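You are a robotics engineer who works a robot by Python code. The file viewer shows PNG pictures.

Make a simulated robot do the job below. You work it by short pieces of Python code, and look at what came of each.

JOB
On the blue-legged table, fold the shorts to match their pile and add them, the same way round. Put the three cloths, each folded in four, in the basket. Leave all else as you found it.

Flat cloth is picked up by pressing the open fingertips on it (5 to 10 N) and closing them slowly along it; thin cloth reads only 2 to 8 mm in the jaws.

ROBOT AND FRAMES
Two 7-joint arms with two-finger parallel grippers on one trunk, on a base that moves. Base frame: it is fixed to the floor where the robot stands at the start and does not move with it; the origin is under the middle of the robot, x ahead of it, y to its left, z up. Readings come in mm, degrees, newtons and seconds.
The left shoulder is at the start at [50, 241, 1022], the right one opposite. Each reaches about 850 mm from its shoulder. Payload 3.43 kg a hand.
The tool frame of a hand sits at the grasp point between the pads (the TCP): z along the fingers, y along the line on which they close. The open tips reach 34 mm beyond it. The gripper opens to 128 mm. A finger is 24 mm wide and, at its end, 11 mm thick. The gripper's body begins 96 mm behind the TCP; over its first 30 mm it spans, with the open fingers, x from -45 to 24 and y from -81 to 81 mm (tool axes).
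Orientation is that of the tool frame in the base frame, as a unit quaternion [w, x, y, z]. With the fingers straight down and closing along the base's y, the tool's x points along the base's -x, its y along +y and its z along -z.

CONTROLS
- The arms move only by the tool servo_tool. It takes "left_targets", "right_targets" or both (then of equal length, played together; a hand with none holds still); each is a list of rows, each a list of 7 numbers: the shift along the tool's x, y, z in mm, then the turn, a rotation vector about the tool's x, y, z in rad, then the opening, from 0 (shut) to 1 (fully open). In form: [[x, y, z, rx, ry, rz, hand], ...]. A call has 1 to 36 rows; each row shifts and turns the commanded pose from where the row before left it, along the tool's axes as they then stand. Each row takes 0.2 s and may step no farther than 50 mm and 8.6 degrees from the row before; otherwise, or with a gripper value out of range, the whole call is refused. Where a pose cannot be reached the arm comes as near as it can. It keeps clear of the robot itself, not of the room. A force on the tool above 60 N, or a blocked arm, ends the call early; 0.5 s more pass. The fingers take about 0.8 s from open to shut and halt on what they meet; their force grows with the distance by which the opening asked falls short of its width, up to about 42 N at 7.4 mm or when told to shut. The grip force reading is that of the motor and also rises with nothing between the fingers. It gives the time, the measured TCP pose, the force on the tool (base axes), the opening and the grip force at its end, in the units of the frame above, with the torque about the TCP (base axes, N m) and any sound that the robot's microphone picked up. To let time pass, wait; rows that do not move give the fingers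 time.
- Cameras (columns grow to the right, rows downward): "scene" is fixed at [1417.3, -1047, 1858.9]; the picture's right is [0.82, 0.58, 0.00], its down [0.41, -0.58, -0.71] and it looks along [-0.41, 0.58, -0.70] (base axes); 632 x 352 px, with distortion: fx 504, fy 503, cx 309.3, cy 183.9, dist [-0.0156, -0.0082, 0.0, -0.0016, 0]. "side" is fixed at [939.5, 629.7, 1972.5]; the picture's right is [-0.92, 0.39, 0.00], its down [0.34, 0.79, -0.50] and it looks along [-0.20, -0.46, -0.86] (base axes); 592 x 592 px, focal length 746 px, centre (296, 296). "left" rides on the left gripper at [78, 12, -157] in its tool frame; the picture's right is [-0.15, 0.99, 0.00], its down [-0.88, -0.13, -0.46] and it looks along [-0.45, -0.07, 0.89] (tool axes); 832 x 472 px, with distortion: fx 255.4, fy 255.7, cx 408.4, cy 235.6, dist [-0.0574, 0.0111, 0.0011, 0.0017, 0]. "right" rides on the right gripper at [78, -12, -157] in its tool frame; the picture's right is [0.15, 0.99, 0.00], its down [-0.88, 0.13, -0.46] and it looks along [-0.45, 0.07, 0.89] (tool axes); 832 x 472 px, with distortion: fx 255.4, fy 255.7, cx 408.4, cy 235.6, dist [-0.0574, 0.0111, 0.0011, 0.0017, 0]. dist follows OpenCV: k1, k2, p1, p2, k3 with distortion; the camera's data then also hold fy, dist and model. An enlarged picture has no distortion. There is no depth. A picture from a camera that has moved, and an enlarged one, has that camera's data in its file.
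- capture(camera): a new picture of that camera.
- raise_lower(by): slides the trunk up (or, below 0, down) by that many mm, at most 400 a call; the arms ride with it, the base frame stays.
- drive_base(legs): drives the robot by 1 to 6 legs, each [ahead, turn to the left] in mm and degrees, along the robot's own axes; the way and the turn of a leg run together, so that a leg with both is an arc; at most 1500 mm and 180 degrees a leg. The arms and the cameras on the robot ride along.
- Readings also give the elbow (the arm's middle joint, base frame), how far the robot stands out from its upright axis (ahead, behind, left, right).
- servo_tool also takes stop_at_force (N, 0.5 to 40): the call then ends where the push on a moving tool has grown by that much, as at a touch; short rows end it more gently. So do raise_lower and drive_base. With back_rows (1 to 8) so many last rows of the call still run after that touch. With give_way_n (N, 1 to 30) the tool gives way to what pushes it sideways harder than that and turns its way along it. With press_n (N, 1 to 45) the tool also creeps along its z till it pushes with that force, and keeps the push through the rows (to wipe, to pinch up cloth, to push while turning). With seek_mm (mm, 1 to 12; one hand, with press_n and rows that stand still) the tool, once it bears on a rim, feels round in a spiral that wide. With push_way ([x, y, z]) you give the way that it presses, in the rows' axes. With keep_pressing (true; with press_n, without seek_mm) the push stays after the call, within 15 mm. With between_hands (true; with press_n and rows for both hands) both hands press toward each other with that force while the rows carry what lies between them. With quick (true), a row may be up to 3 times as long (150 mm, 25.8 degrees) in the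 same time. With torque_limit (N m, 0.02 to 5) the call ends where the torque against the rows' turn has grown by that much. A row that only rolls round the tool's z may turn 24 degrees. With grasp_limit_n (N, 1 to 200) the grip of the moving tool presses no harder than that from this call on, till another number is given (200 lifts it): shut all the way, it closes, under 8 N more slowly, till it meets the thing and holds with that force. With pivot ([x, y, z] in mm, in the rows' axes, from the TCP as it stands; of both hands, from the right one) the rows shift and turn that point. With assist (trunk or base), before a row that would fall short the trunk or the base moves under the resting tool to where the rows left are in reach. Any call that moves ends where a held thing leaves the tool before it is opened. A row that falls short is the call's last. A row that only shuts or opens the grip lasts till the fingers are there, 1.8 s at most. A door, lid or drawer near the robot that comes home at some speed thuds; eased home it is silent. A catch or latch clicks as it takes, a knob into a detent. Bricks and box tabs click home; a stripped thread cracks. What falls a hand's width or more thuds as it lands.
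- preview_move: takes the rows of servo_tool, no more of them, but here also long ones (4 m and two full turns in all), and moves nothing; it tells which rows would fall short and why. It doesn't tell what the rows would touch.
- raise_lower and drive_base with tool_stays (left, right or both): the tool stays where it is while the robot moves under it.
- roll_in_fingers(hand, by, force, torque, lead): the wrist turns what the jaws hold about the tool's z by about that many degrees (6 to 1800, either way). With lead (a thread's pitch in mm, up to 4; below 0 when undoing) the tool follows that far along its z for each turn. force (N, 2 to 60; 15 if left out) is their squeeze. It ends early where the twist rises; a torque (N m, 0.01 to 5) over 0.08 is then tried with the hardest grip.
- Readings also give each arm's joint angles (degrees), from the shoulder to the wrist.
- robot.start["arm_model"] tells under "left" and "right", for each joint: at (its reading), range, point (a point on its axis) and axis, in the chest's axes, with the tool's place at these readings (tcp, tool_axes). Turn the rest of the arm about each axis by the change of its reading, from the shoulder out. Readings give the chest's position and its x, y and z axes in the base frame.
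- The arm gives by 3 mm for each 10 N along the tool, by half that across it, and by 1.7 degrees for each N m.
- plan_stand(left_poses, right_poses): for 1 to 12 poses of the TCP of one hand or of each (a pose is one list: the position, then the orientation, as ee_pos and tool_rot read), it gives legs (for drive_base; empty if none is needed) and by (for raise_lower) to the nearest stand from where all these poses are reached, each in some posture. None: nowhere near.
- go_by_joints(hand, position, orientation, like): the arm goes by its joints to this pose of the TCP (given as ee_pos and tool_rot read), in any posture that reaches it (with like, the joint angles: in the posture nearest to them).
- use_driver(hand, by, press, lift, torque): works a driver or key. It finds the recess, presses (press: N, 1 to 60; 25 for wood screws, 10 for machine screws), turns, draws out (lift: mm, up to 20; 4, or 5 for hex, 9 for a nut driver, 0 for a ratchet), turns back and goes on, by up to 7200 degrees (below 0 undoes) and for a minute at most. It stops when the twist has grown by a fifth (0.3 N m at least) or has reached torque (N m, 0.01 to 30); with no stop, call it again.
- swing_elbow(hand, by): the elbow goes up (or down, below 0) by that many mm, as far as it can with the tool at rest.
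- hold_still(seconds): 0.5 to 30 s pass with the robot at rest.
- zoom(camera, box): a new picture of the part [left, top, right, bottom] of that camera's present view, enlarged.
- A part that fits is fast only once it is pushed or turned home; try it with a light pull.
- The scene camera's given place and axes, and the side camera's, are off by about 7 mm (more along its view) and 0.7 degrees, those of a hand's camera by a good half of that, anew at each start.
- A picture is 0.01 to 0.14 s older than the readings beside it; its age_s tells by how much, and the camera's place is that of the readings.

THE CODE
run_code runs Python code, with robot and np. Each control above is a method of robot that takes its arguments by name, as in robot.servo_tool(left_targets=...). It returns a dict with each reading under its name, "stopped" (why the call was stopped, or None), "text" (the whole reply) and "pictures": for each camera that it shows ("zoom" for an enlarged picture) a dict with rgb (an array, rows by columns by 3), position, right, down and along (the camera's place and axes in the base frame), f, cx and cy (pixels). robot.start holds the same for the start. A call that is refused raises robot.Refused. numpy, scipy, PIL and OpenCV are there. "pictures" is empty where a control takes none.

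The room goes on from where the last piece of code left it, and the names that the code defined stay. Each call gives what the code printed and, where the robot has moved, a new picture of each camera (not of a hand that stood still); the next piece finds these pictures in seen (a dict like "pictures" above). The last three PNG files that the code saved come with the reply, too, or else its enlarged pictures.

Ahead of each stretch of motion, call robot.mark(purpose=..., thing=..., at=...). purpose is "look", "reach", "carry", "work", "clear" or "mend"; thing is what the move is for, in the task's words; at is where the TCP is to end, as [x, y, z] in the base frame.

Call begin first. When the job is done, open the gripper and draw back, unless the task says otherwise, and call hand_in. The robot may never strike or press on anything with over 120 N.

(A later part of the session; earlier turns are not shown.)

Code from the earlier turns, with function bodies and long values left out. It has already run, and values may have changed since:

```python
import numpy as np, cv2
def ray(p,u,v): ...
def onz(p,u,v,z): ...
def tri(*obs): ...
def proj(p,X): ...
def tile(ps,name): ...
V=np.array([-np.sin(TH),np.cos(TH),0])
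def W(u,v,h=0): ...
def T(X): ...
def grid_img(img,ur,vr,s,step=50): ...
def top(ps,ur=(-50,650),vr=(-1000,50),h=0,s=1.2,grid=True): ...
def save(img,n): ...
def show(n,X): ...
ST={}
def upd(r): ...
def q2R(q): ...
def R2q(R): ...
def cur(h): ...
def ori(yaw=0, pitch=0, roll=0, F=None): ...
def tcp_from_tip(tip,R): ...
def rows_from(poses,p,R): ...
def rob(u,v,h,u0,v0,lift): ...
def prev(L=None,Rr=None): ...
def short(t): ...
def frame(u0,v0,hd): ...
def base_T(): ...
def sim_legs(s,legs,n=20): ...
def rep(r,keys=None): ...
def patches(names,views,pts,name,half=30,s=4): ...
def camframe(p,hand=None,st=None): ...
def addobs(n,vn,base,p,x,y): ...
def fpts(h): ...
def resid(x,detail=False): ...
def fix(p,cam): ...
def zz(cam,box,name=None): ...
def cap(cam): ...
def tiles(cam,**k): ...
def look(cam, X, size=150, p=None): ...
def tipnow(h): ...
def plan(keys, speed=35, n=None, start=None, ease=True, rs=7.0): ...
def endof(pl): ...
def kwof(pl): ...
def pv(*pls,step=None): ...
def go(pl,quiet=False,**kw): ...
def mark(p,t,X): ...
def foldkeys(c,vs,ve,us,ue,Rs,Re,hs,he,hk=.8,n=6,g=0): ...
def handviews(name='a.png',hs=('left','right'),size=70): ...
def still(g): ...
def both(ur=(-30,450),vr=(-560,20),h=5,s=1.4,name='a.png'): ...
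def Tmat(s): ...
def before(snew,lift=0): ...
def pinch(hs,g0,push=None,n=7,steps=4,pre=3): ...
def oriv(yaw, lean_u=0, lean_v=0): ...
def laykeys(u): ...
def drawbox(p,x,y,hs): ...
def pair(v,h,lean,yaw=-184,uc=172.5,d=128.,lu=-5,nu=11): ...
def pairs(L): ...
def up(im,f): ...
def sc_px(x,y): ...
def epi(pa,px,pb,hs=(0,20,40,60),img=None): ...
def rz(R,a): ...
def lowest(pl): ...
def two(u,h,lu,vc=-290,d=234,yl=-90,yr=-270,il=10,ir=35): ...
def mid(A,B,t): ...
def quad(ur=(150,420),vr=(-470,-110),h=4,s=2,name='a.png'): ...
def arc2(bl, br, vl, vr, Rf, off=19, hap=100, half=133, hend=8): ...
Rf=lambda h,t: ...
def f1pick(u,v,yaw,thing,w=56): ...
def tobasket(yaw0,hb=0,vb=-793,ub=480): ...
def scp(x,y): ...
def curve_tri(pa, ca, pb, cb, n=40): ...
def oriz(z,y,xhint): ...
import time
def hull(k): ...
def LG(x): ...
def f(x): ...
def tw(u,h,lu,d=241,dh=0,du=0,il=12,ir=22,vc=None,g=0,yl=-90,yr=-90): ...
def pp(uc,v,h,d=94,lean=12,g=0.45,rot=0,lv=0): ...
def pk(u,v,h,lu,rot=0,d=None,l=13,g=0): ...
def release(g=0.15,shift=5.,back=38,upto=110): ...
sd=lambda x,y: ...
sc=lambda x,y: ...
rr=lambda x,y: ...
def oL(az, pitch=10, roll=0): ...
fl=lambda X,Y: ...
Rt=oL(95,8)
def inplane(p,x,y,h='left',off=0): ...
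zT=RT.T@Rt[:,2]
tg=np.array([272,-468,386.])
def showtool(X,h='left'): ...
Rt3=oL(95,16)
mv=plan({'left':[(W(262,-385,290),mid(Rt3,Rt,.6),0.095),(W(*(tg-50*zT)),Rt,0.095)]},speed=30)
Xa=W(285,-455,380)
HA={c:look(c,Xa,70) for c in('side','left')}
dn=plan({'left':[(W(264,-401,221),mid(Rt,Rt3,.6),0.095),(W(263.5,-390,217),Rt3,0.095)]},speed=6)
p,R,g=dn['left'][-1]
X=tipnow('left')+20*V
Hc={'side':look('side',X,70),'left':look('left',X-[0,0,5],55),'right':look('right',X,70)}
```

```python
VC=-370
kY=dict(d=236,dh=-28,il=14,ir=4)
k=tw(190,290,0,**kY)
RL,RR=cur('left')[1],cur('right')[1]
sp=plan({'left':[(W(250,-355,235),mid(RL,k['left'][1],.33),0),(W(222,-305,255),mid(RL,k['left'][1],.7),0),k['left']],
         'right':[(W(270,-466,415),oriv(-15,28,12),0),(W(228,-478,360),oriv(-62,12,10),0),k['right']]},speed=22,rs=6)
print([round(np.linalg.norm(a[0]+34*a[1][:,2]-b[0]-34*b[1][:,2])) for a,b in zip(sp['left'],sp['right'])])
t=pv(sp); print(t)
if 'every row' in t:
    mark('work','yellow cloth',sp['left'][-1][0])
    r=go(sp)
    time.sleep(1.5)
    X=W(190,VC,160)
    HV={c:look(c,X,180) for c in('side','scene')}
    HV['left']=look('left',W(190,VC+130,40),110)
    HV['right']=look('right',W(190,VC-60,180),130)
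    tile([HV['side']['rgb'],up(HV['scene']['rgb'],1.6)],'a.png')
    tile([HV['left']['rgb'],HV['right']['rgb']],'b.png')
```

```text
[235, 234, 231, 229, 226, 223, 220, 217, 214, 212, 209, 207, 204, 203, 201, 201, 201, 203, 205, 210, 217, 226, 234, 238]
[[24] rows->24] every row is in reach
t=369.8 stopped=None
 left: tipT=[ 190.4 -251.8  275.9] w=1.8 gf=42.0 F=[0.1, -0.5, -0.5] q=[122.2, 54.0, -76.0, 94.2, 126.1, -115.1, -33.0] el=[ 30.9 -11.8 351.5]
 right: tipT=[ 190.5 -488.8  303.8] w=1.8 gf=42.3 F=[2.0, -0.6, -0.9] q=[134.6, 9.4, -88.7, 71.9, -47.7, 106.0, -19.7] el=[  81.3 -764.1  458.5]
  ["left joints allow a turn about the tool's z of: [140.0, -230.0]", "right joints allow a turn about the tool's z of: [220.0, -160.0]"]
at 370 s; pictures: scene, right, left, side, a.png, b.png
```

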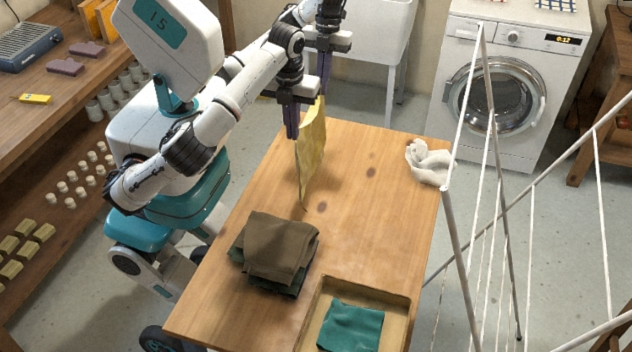

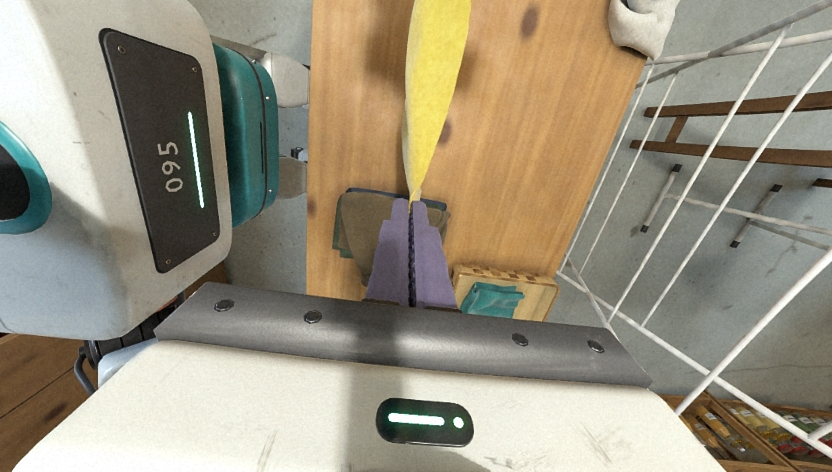

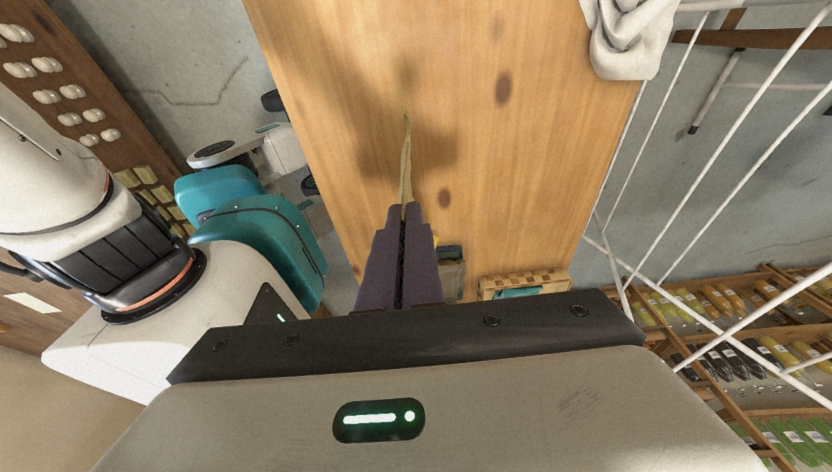

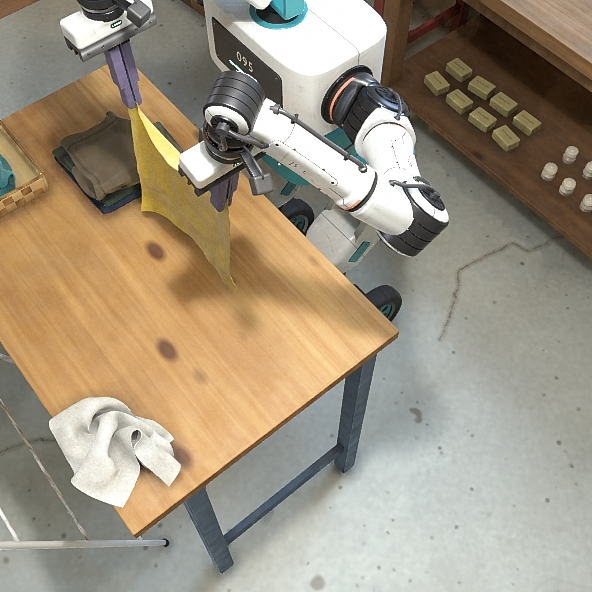

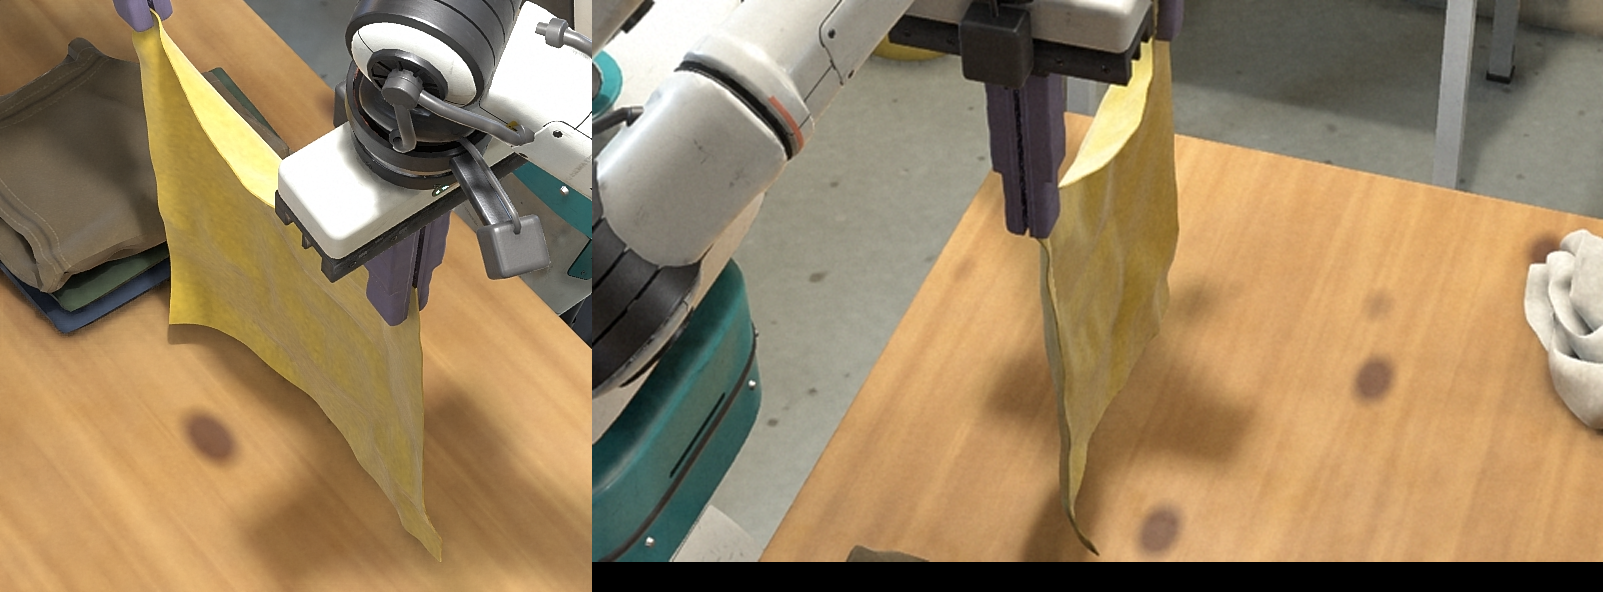

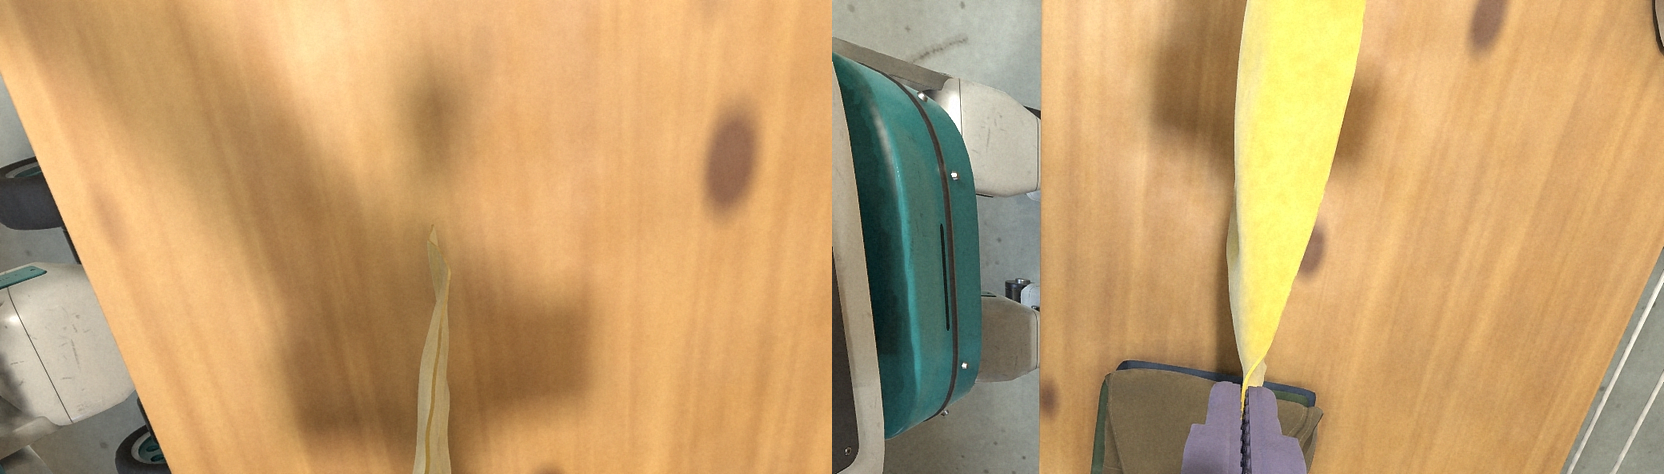

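```python
BL,e=tri((HV['side'],441,561),(HV['left'],433,224)); print('BL',T(BL),e)
BR,e=tri((HV['side'],169,324),(HV['scene'],(1098-592)/1.6,555/1.6)); print('BR',T(BR),e, np.linalg.norm(BL-BR))
curve_tri(HV['side'],[(170,50),(200,115),(235,170),(270,203)],HV['right'],[(415,385),(435,350),(465,265),(500,170),(525,70),(535,0)])
```

```text
BL [ 197.6 -232.    33. ] [0.3, 0.3]
BR [ 228.9 -490.8   41.2] [0.5, 0.5] 260.81608799494825
(170, 50) [ 199.  -446.1  314.7] [0.0, 0.0]
(200, 115) [ 207.4 -408.1  300.3] [0.0, 0.0]
(235, 170) [ 211.9 -369.6  292.1] [0.0, 0.0]
(270, 203) [ 209.6 -345.3  284.2] [2.4, 2.4]
at 370 s; pictures: none, as the robot has not moved
```

```python
kY=dict(d=244,dh=-25,il=14,ir=6)
lay=plan(pairs([tw(186,262,0,**kY),tw(200,246,0,**kY),tw(270,236,-4,**kY),tw(325,192,-6,**kY),tw(375,135,-5,**kY),tw(412,90,0,**kY)]),speed=20)
kE=dict(d=244,dh=0,il=14,ir=10,du=24)
back=plan(pairs([tw(370,100,8,**kY),tw(310,85,20,d=244,dh=-18,du=10,il=14,ir=8),tw(265,48,30,d=244,dh=-8,du=20,il=14,ir=10),tw(248,12,35,**kE)]),start=endof(lay),speed=18)
t=pv(lay,back); print(t)
if 'every row' in t:
    mark('work','yellow cloth',lay['left'][-1][0])
    r=go(lay)
    quad(ur=(190,440),vr=(-550,-190),h=2,s=1.8,name='a.png')
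```

```text
[[19, 15] rows->34] every row is in reach
t=374.5 stopped=None
 left: tipT=[ 411.8 -248.7   77.9] w=1.8 gf=42.2 F=[-1.4, -0.1, -0.7] q=[101.7, 34.2, -93.5, 55.4, 109.0, -92.7, -67.4] el=[127.7 -93.6 295.5]
 right: tipT=[ 412.4 -493.2  102.5] w=1.8 gf=42.3 F=[1.1, 1.7, -0.1] q=[105.9, -8.1, -101.2, 26.3, -66.2, 94.8, -55.3] el=[ 156.  -670.4  321.5]
  ["left joints allow a turn about the tool's z of: [100.0, -250.0]", "right joints allow a turn about the tool's z of: [230.0, -110.0]"]
at 375 s; pictures: scene, right, left, side, a.png
```

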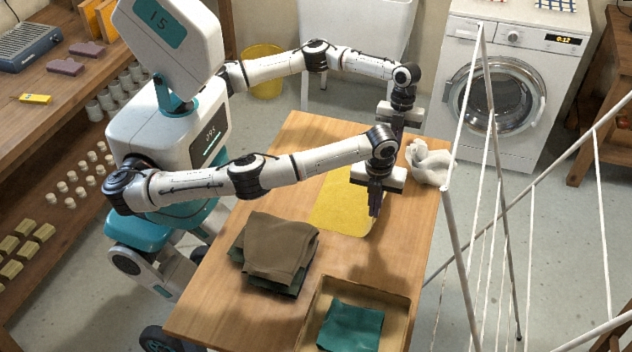

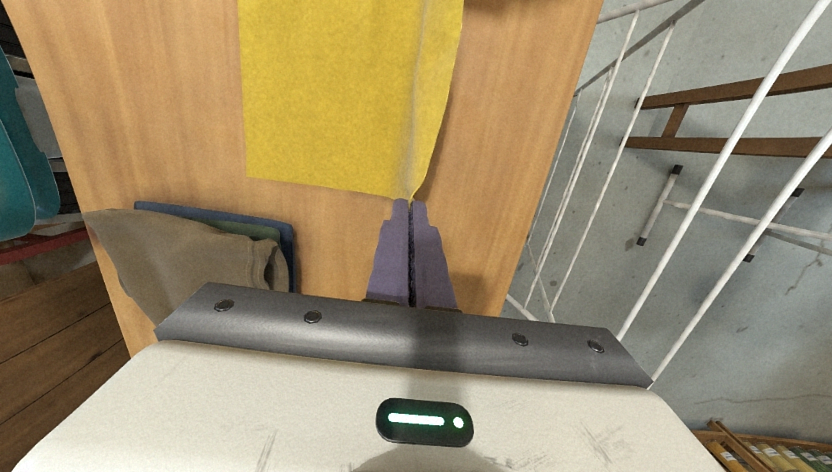

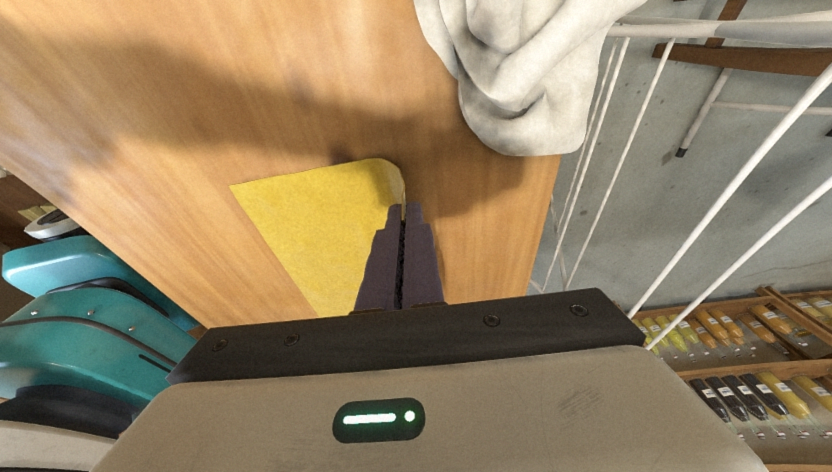

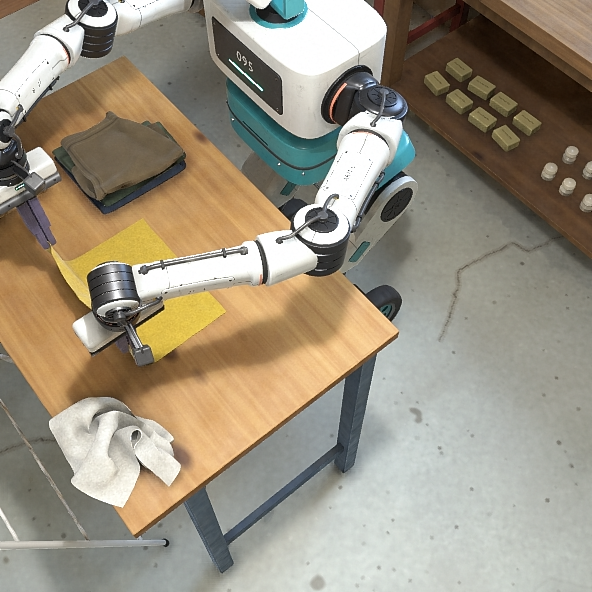

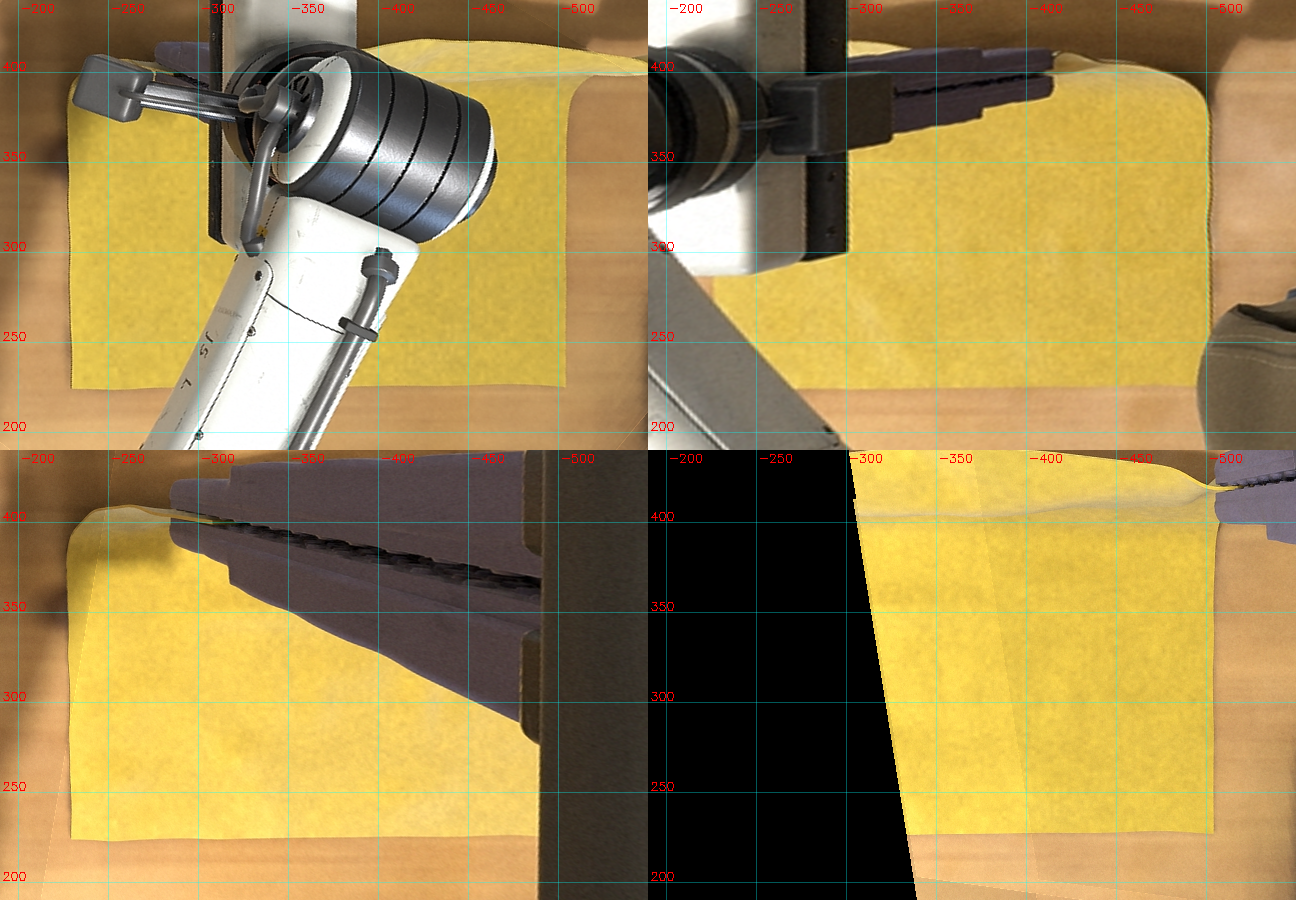

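```python
VC=-372.5
back=plan(pairs([tw(372,102,8,d=245,dh=-25,il=14,ir=6),tw(312,88,20,d=245,dh=-19,du=10,il=14,ir=8),tw(267,52,30,d=245,dh=-9,du=20,il=14,ir=10),tw(246,13,35,d=245,dh=0,du=23,il=14,ir=10)]),speed=18)
t=pv(back); print(t,lowest(back))
for h,v in hull(endof(back)).items(): print(h,v[np.argsort(v[:,2])[:2]])
mark('work','yellow cloth',back['left'][-1][0])
if 'every row' in t: r=go(back)
quad(ur=(190,400),vr=(-550,-190),h=4,s=2,name='a.png')
```

```text
[[15] rows->15] every row is in reach {'left': 65, 'right': 64}
left [[ 116.6 -212.2   65.4]
 [ 116.6 -279.1   82.1]]
right [[  93.6 -549.7   64.3]
 [  93.6 -481.8   76.3]]
t=378.0 stopped=None
 left: tipT=[ 256.5 -249.9   13.9] w=1.8 gf=42.0 F=[0.0, 2.0, -0.7] q=[96.5, 80.8, -99.9, 140.2, 61.6, -60.0, -18.4] el=[-64.6  53.  246.5]
 right: tipT=[ 233.9 -495.1   13.9] w=1.8 gf=41.9 F=[0.2, 1.5, 1.5] q=[121.1, 12.5, -117.3, 130.0, -117.2, 64.6, 39.5] el=[ 128.8 -783.3  392.5]
  ["left joints allow a turn about the tool's z of: [150.0, -190.0]", "right joints allow a turn about the tool's z of: [170.0, -190.0]"]
at 378 s; pictures: scene, right, left, side, a.png
```

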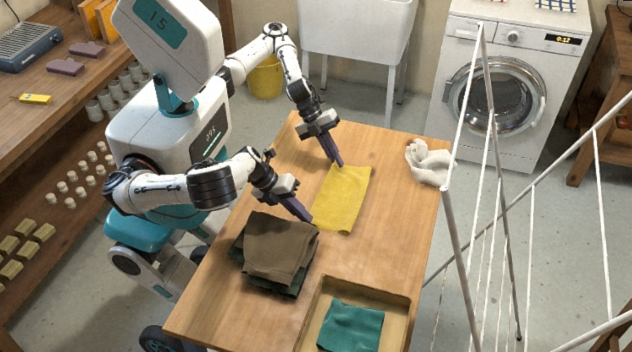

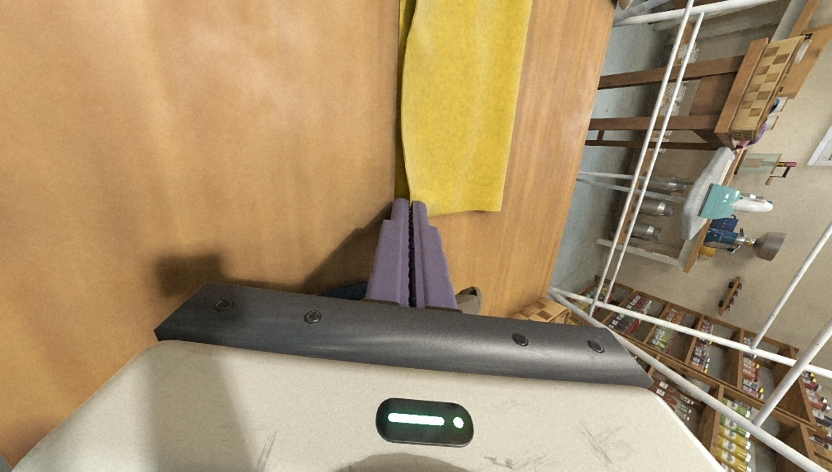

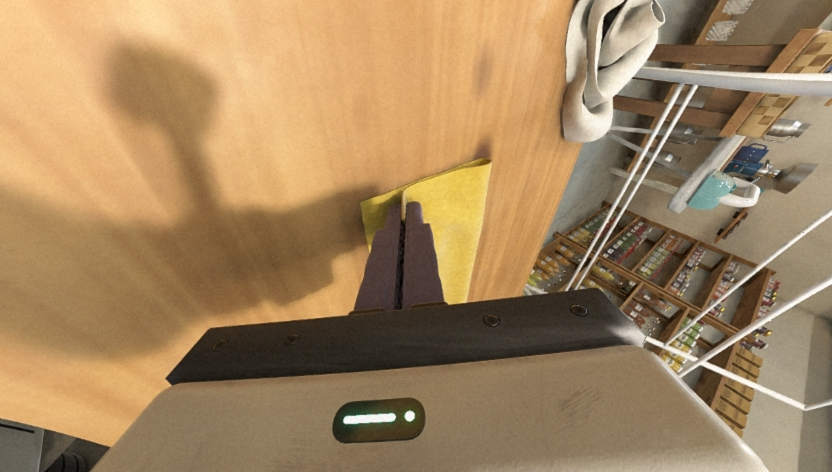

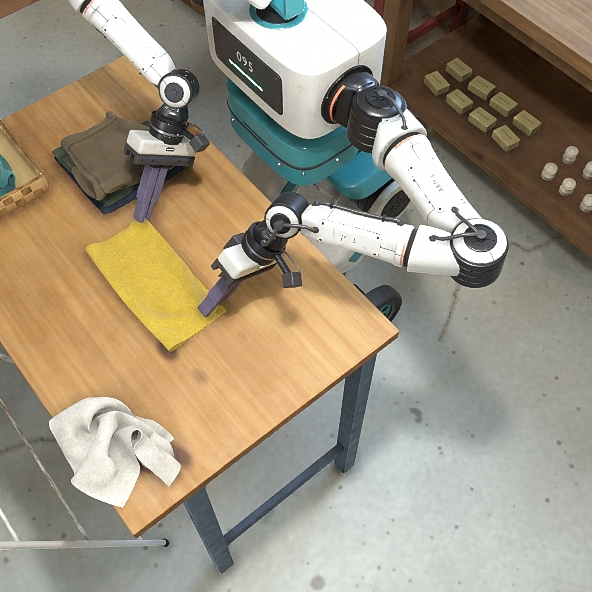

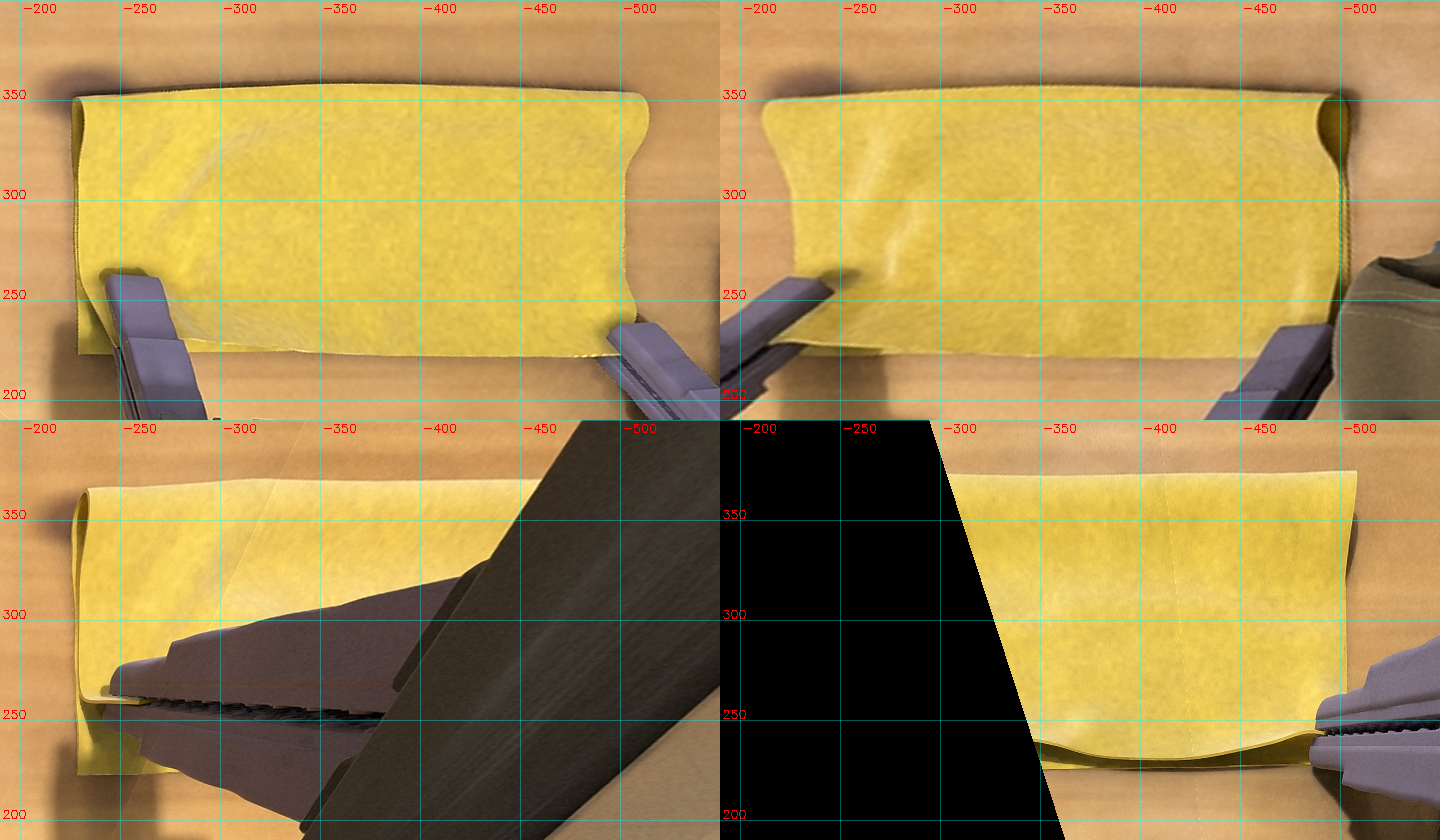

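```python
RL,RR=cur('left')[1],cur('right')[1]
tl,tr=T(tipnow('left')),T(tipnow('right'))
rel=plan({'left':[(W(*(tl+[1,0,5])),RL,0.125)],'right':[(W(*(tr+[1,0,5])),RR,0.125)]},n=3,ease=False)
k=pp(291,-366.5,70,d=94,lean=13,g=0.43)
off=plan({'left':[(W(*(tl+[-34,6,11])),RL,0.125),(W(205,-238,75),mid(RL,k['left'][1],.15),0.2),(W(300,-285,105),mid(RL,k['left'][1],.65),0.38),k['left']],
          'right':[(W(*(tr+[-20,-4,17])),RR,0.125),(W(205,-490,75),mid(RR,k['right'][1],.15),0.2),(W(222,-440,105),mid(RR,k['right'][1],.65),0.38),k['right']]},start=endof(rel),speed=22)
dn=plan(pairs([pp(291,-366.5,9,d=94,lean=13)]),start=endof(off))
t=pv(rel,off,dn); print(t,lowest(off))
if 'every row' in t:
    mark('clear','yellow cloth',off['left'][5][0])
    r=go({h:rel[h]+off[h] for h in rel})
    quad(ur=(190,400),vr=(-550,-190),h=4,s=2,name='a.png')
```

```text
[[3, 19, 4] rows->26] left hand would fall short: row 5, 6 (row 5: joint 4 at its end ; short by 6.0 mm and 0.0 degrees; another posture of the arm reaches the last pose) {'left': 73, 'right': 72}
at 378 s; pictures: scene, side
```

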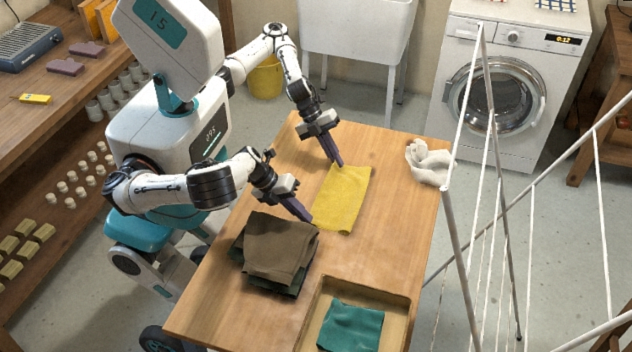

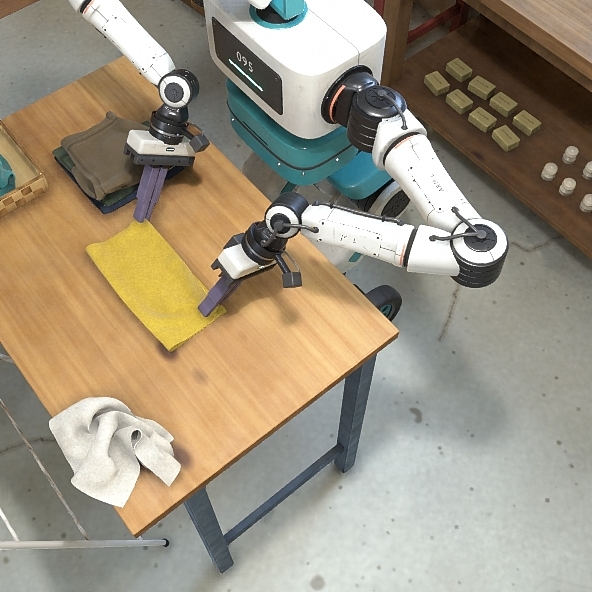

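```python
off=plan({'left':[(W(*(tl+[-32,6,11])),oriv(-90,28,-14),0.125),(W(212,-238,72),oriv(-100,20,-12),0.2),(W(300,-285,105),mid(RL,k['left'][1],.68),0.38),k['left']],
          'right':[(W(*(tr+[-20,-4,17])),oriv(-90,32,10),0.125),(W(208,-490,75),mid(RR,k['right'][1],.18),0.2),(W(222,-440,105),mid(RR,k['right'][1],.65),0.38),k['right']]},start=endof(rel),speed=22)
dn=plan(pairs([pp(291,-366.5,9,d=94,lean=13)]),start=endof(off))
t=pv(rel,off,dn); print(t,lowest(off))
if 'every row' in t:
    mark('clear','yellow cloth',off['left'][5][0])
    r=go({h:rel[h]+off[h] for h in rel})
    quad(ur=(190,400),vr=(-550,-190),h=4,s=2,name='a.png')
```

```text
[[3, 19, 4] rows->26] every row is in reach {'left': 76, 'right': 73}
t=382.9 stopped=None
 left: tipT=[ 338.1 -365.1   69.2] w=53.9 gf=0.0 F=[-0.1, -0.7, 0.9] q=[101.9, 16.4, -95.0, 57.6, 109.2, -104.5, -136.9] el=[ 161.7 -183.   303.5]
 right: tipT=[ 244.1 -365.7   68.8] w=53.5 gf=0.2 F=[0.6, 1.1, 0.7] q=[118.0, -10.7, -103.2, 78.9, -71.9, 77.7, 85.7] el=[ 130.9 -656.7  379.5]
  ["left joints allow a turn about the tool's z of: [30.0, -320.0]", "right joints allow a turn about the tool's z of: [90.0, -260.0]"]
at 383 s; pictures: scene, right, left, side, a.png
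```

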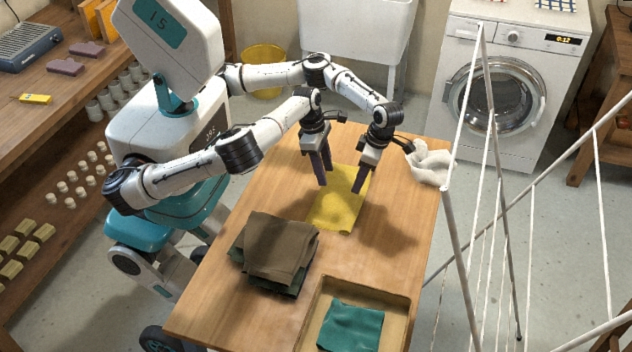

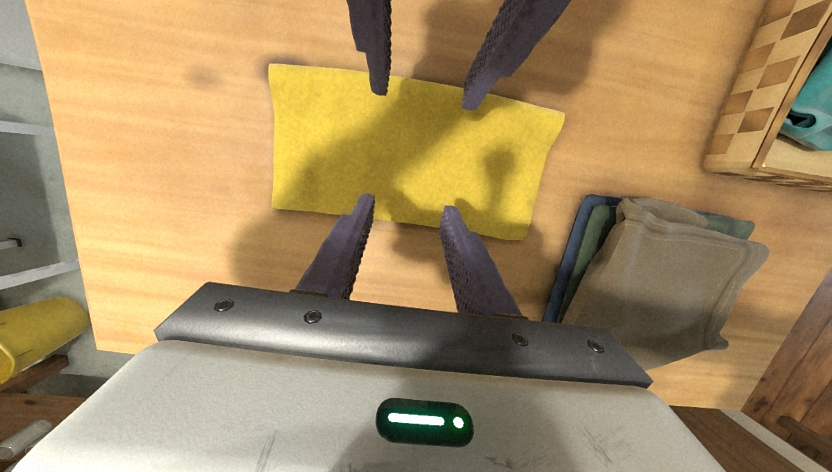

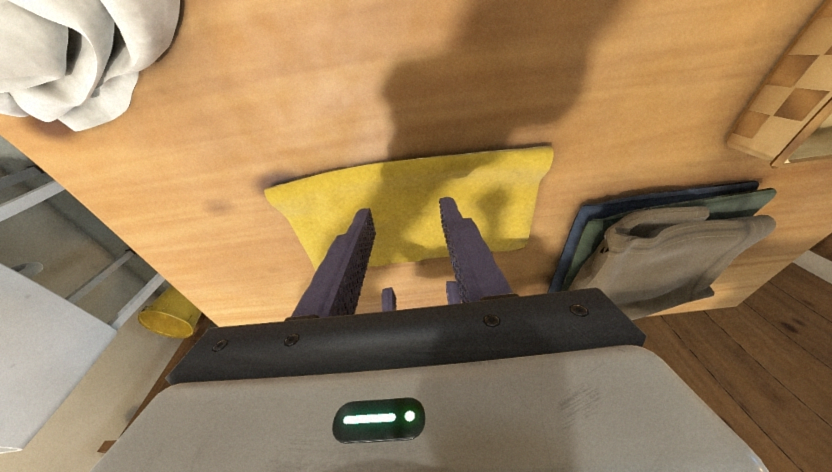

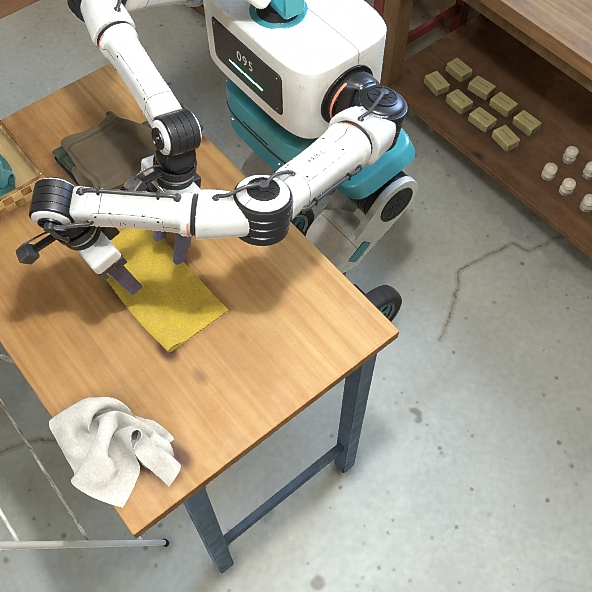

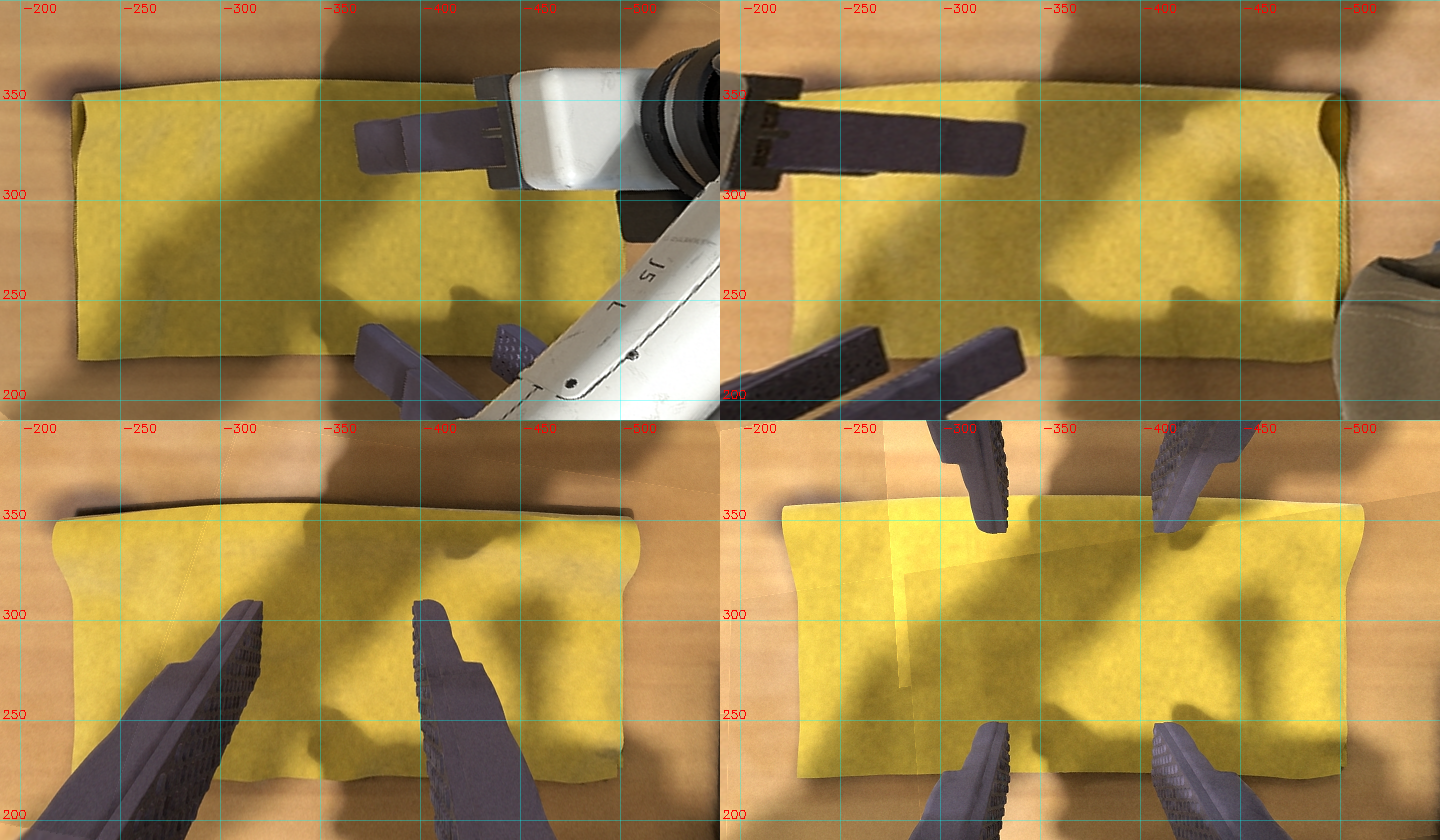

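```python
k=pp(292.5,-365,11,d=104,lean=11,g=0.42)
dn=plan(pairs([k]),speed=25)
t=pv(dn); print(t)
if 'every row' in t:
    mark('reach','yellow cloth',dn['left'][-1][0])
    r=go(dn,quiet=True)
    mark('work','yellow cloth',dn['left'][-1][0])
    r=pinch(['left','right'],0.42,n=7)
handviews('a.png',size=80)
```

```text
[[5] rows->5] every row is in reach
  ["left joints allow a turn about the tool's z of: [30.0, -320.0]", "right joints allow a turn about the tool's z of: [80.0, -260.0]"]
t=391.8 stopped=None
 left: tipT=[ 343.3 -365.8    6.5] w=5.2 gf=6.7 F=[-1.2, -0.5, 6.6] q=[95.6, 18.4, -94.9, 62.3, 103.6, -97.5, -135.6] el=[ 163.9 -172.1  270.5]
 right: tipT=[ 242.8 -364.2    7.1] w=3.8 gf=42.8 F=[-0.1, 4.2, 8.5] q=[112.0, -11.8, -107.8, 79.9, -75.7, 72.3, 87.6] el=[ 142.7 -651.9  348.5]
at 392 s; pictures: scene, right, left, side, a.png
```

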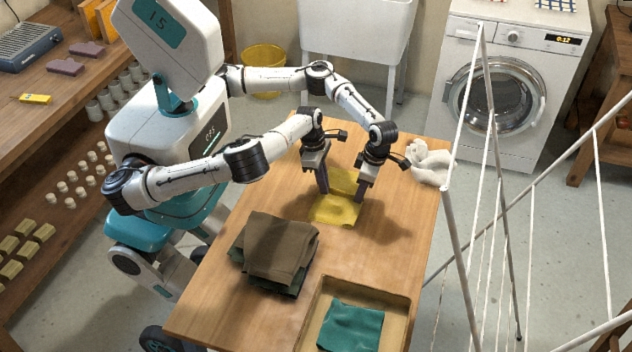

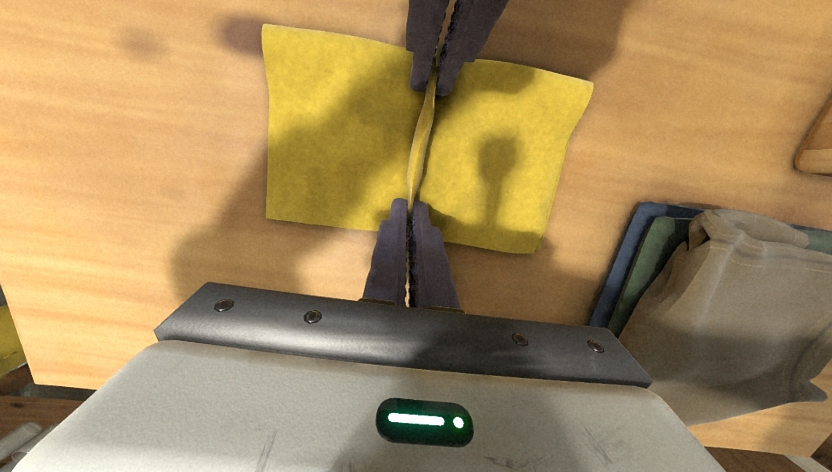

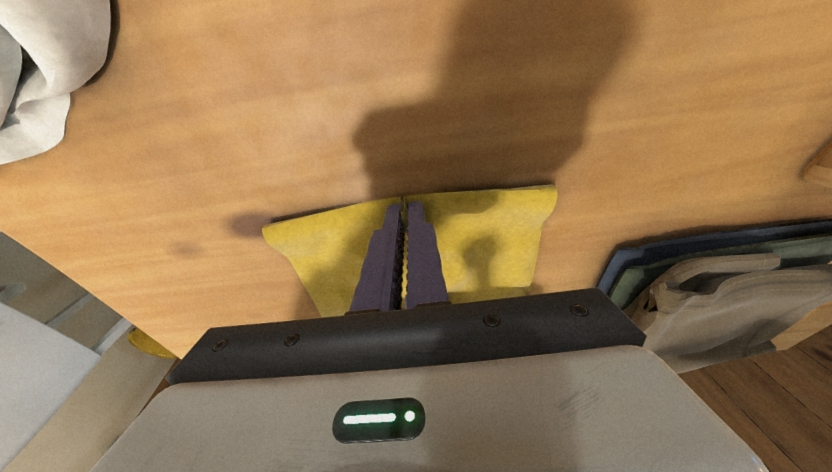

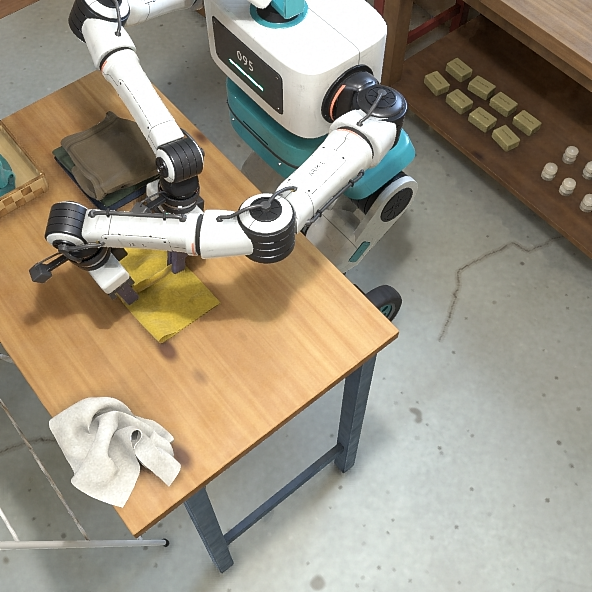

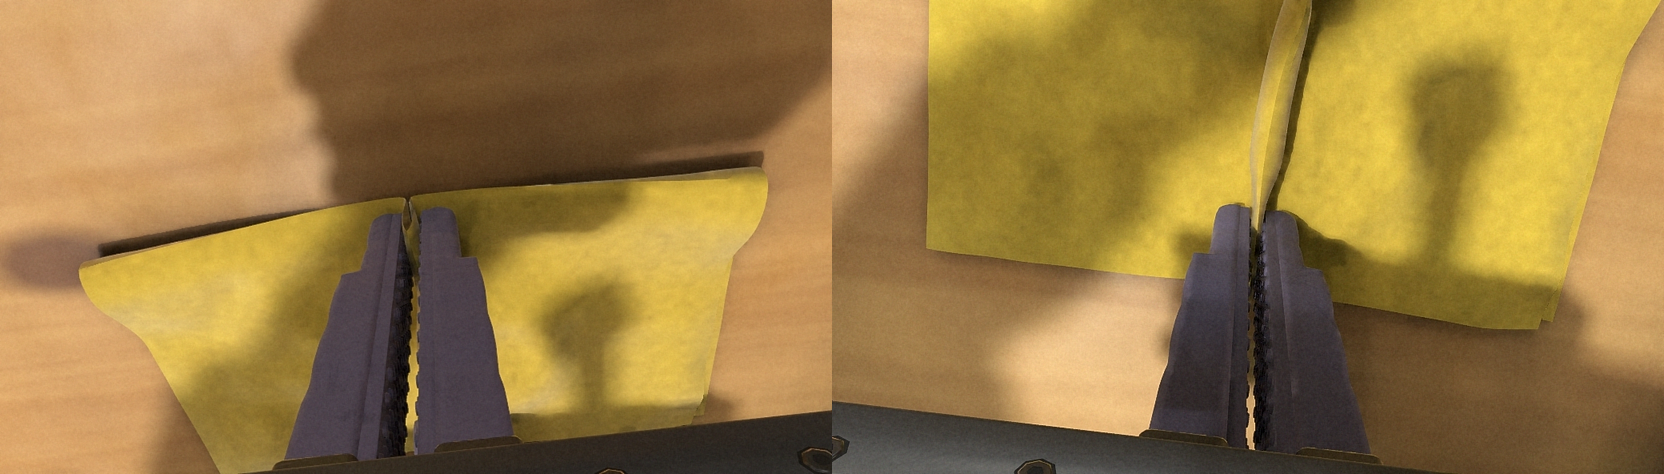

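```python
D=103; LN=11
up_=plan(pairs([pp(292.5,-365,75,d=D,lean=LN,g=0),pp(293,-372,145,d=D,lean=LN,g=0,rot=6),pp(315,-425,200,d=D,lean=LN,g=0,rot=50,lv=-4),pp(385,-500,215,d=D,lean=LN,g=0,rot=100,lv=-18)]),speed=24,rs=6)
t=pv(up_); print(t)
if 'every row' in t:
    mark('carry','yellow cloth',tcp_from_tip(*pk(495,-793,165,48,l=LN)['left'][:2]))
    r=go(up_)
    if min(ST['left_width'],ST['right_width'])>2.5:
        r=rep(robot.drive_base(legs=[[0,-18]])); print(base_T())
        ov=plan(pairs([pk(440,-760,200,32,rot=-4,l=LN),pk(495,-793,168,48,l=LN)]),speed=22,rs=6)
        t=pv(ov); print(t)
        if 'every row' in t: r=go(ov)
X=W(490,-790,90)
HV={c:look(c,X,100) for c in('scene','left','right')}
save(up(HV['scene']['rgb'],2),'a.png')
tile([HV['left']['rgb'],HV['right']['rgb']],'b.png')
```

```text
[[24] rows->24] every row is in reach
t=397.1 stopped=None
 left: tipT=[ 377.4 -448.2  211.4] w=4.9 gf=4.5 F=[-0.6, -0.7, -1.9] q=[120.8, 18.9, -95.0, 76.0, 105.2, -84.8, -23.4] el=[ 123.  -169.4  393.5]
 right: tipT=[ 394.3 -550.4  209.7] w=3.8 gf=41.9 F=[-0.5, 2.6, 0.0] q=[112.1, 20.6, -84.0, 68.9, -77.9, 89.4, -50.5] el=[ 135.6 -823.9  355.5]
  ["left joints allow a turn about the tool's z of: [150.0, -200.0]", "right joints allow a turn about the tool's z of: [230.0, -120.0]"]
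t=398.6 stopped=None
 left: tipT=[ 363.1 -623.2  210.5] w=4.9 gf=4.5 F=[0.0, -1.4, -0.9] q=[120.7, 18.9, -94.9, 76.1, 105.1, -84.7, -23.3] el=[ 207.1 -279.8  392.5]
 right: tipT=[ 348.2 -725.8  210.5] w=3.8 gf=42.8 F=[0.3, 2.4, 0.1] q=[112.2, 20.5, -84.0, 68.7, -77.8, 89.6, -50.8] el=[  18.4 -906.   355.5]
[-188.5 -492.7  -17.8]
[[11] rows->11] every row is in reach
t=401.4 stopped=None
 left: tipT=[ 494.3 -742.4  167.8] w=3.5 gf=41.9 F=[0.8, 1.1, -0.6] q=[112.6, -4.5, -109.6, 55.4, 75.3, -64.1, -9.7] el=[ 194.3 -407.5  353.5]
 right: tipT=[ 495.2 -845.1  167.9] w=3.8 gf=41.6 F=[1.7, 3.5, -0.2] q=[96.6, 28.7, -81.2, 60.5, -90.3, 54.4, -81.1] el=[  10.3 -947.5  276.5]
  ["left joints allow a turn about the tool's z of: [160.0, -210.0]", "right joints allow a turn about the tool's z of: [250.0, -90.0]"]
at 402 s; pictures: scene, right, left, side, a.png, b.png
```

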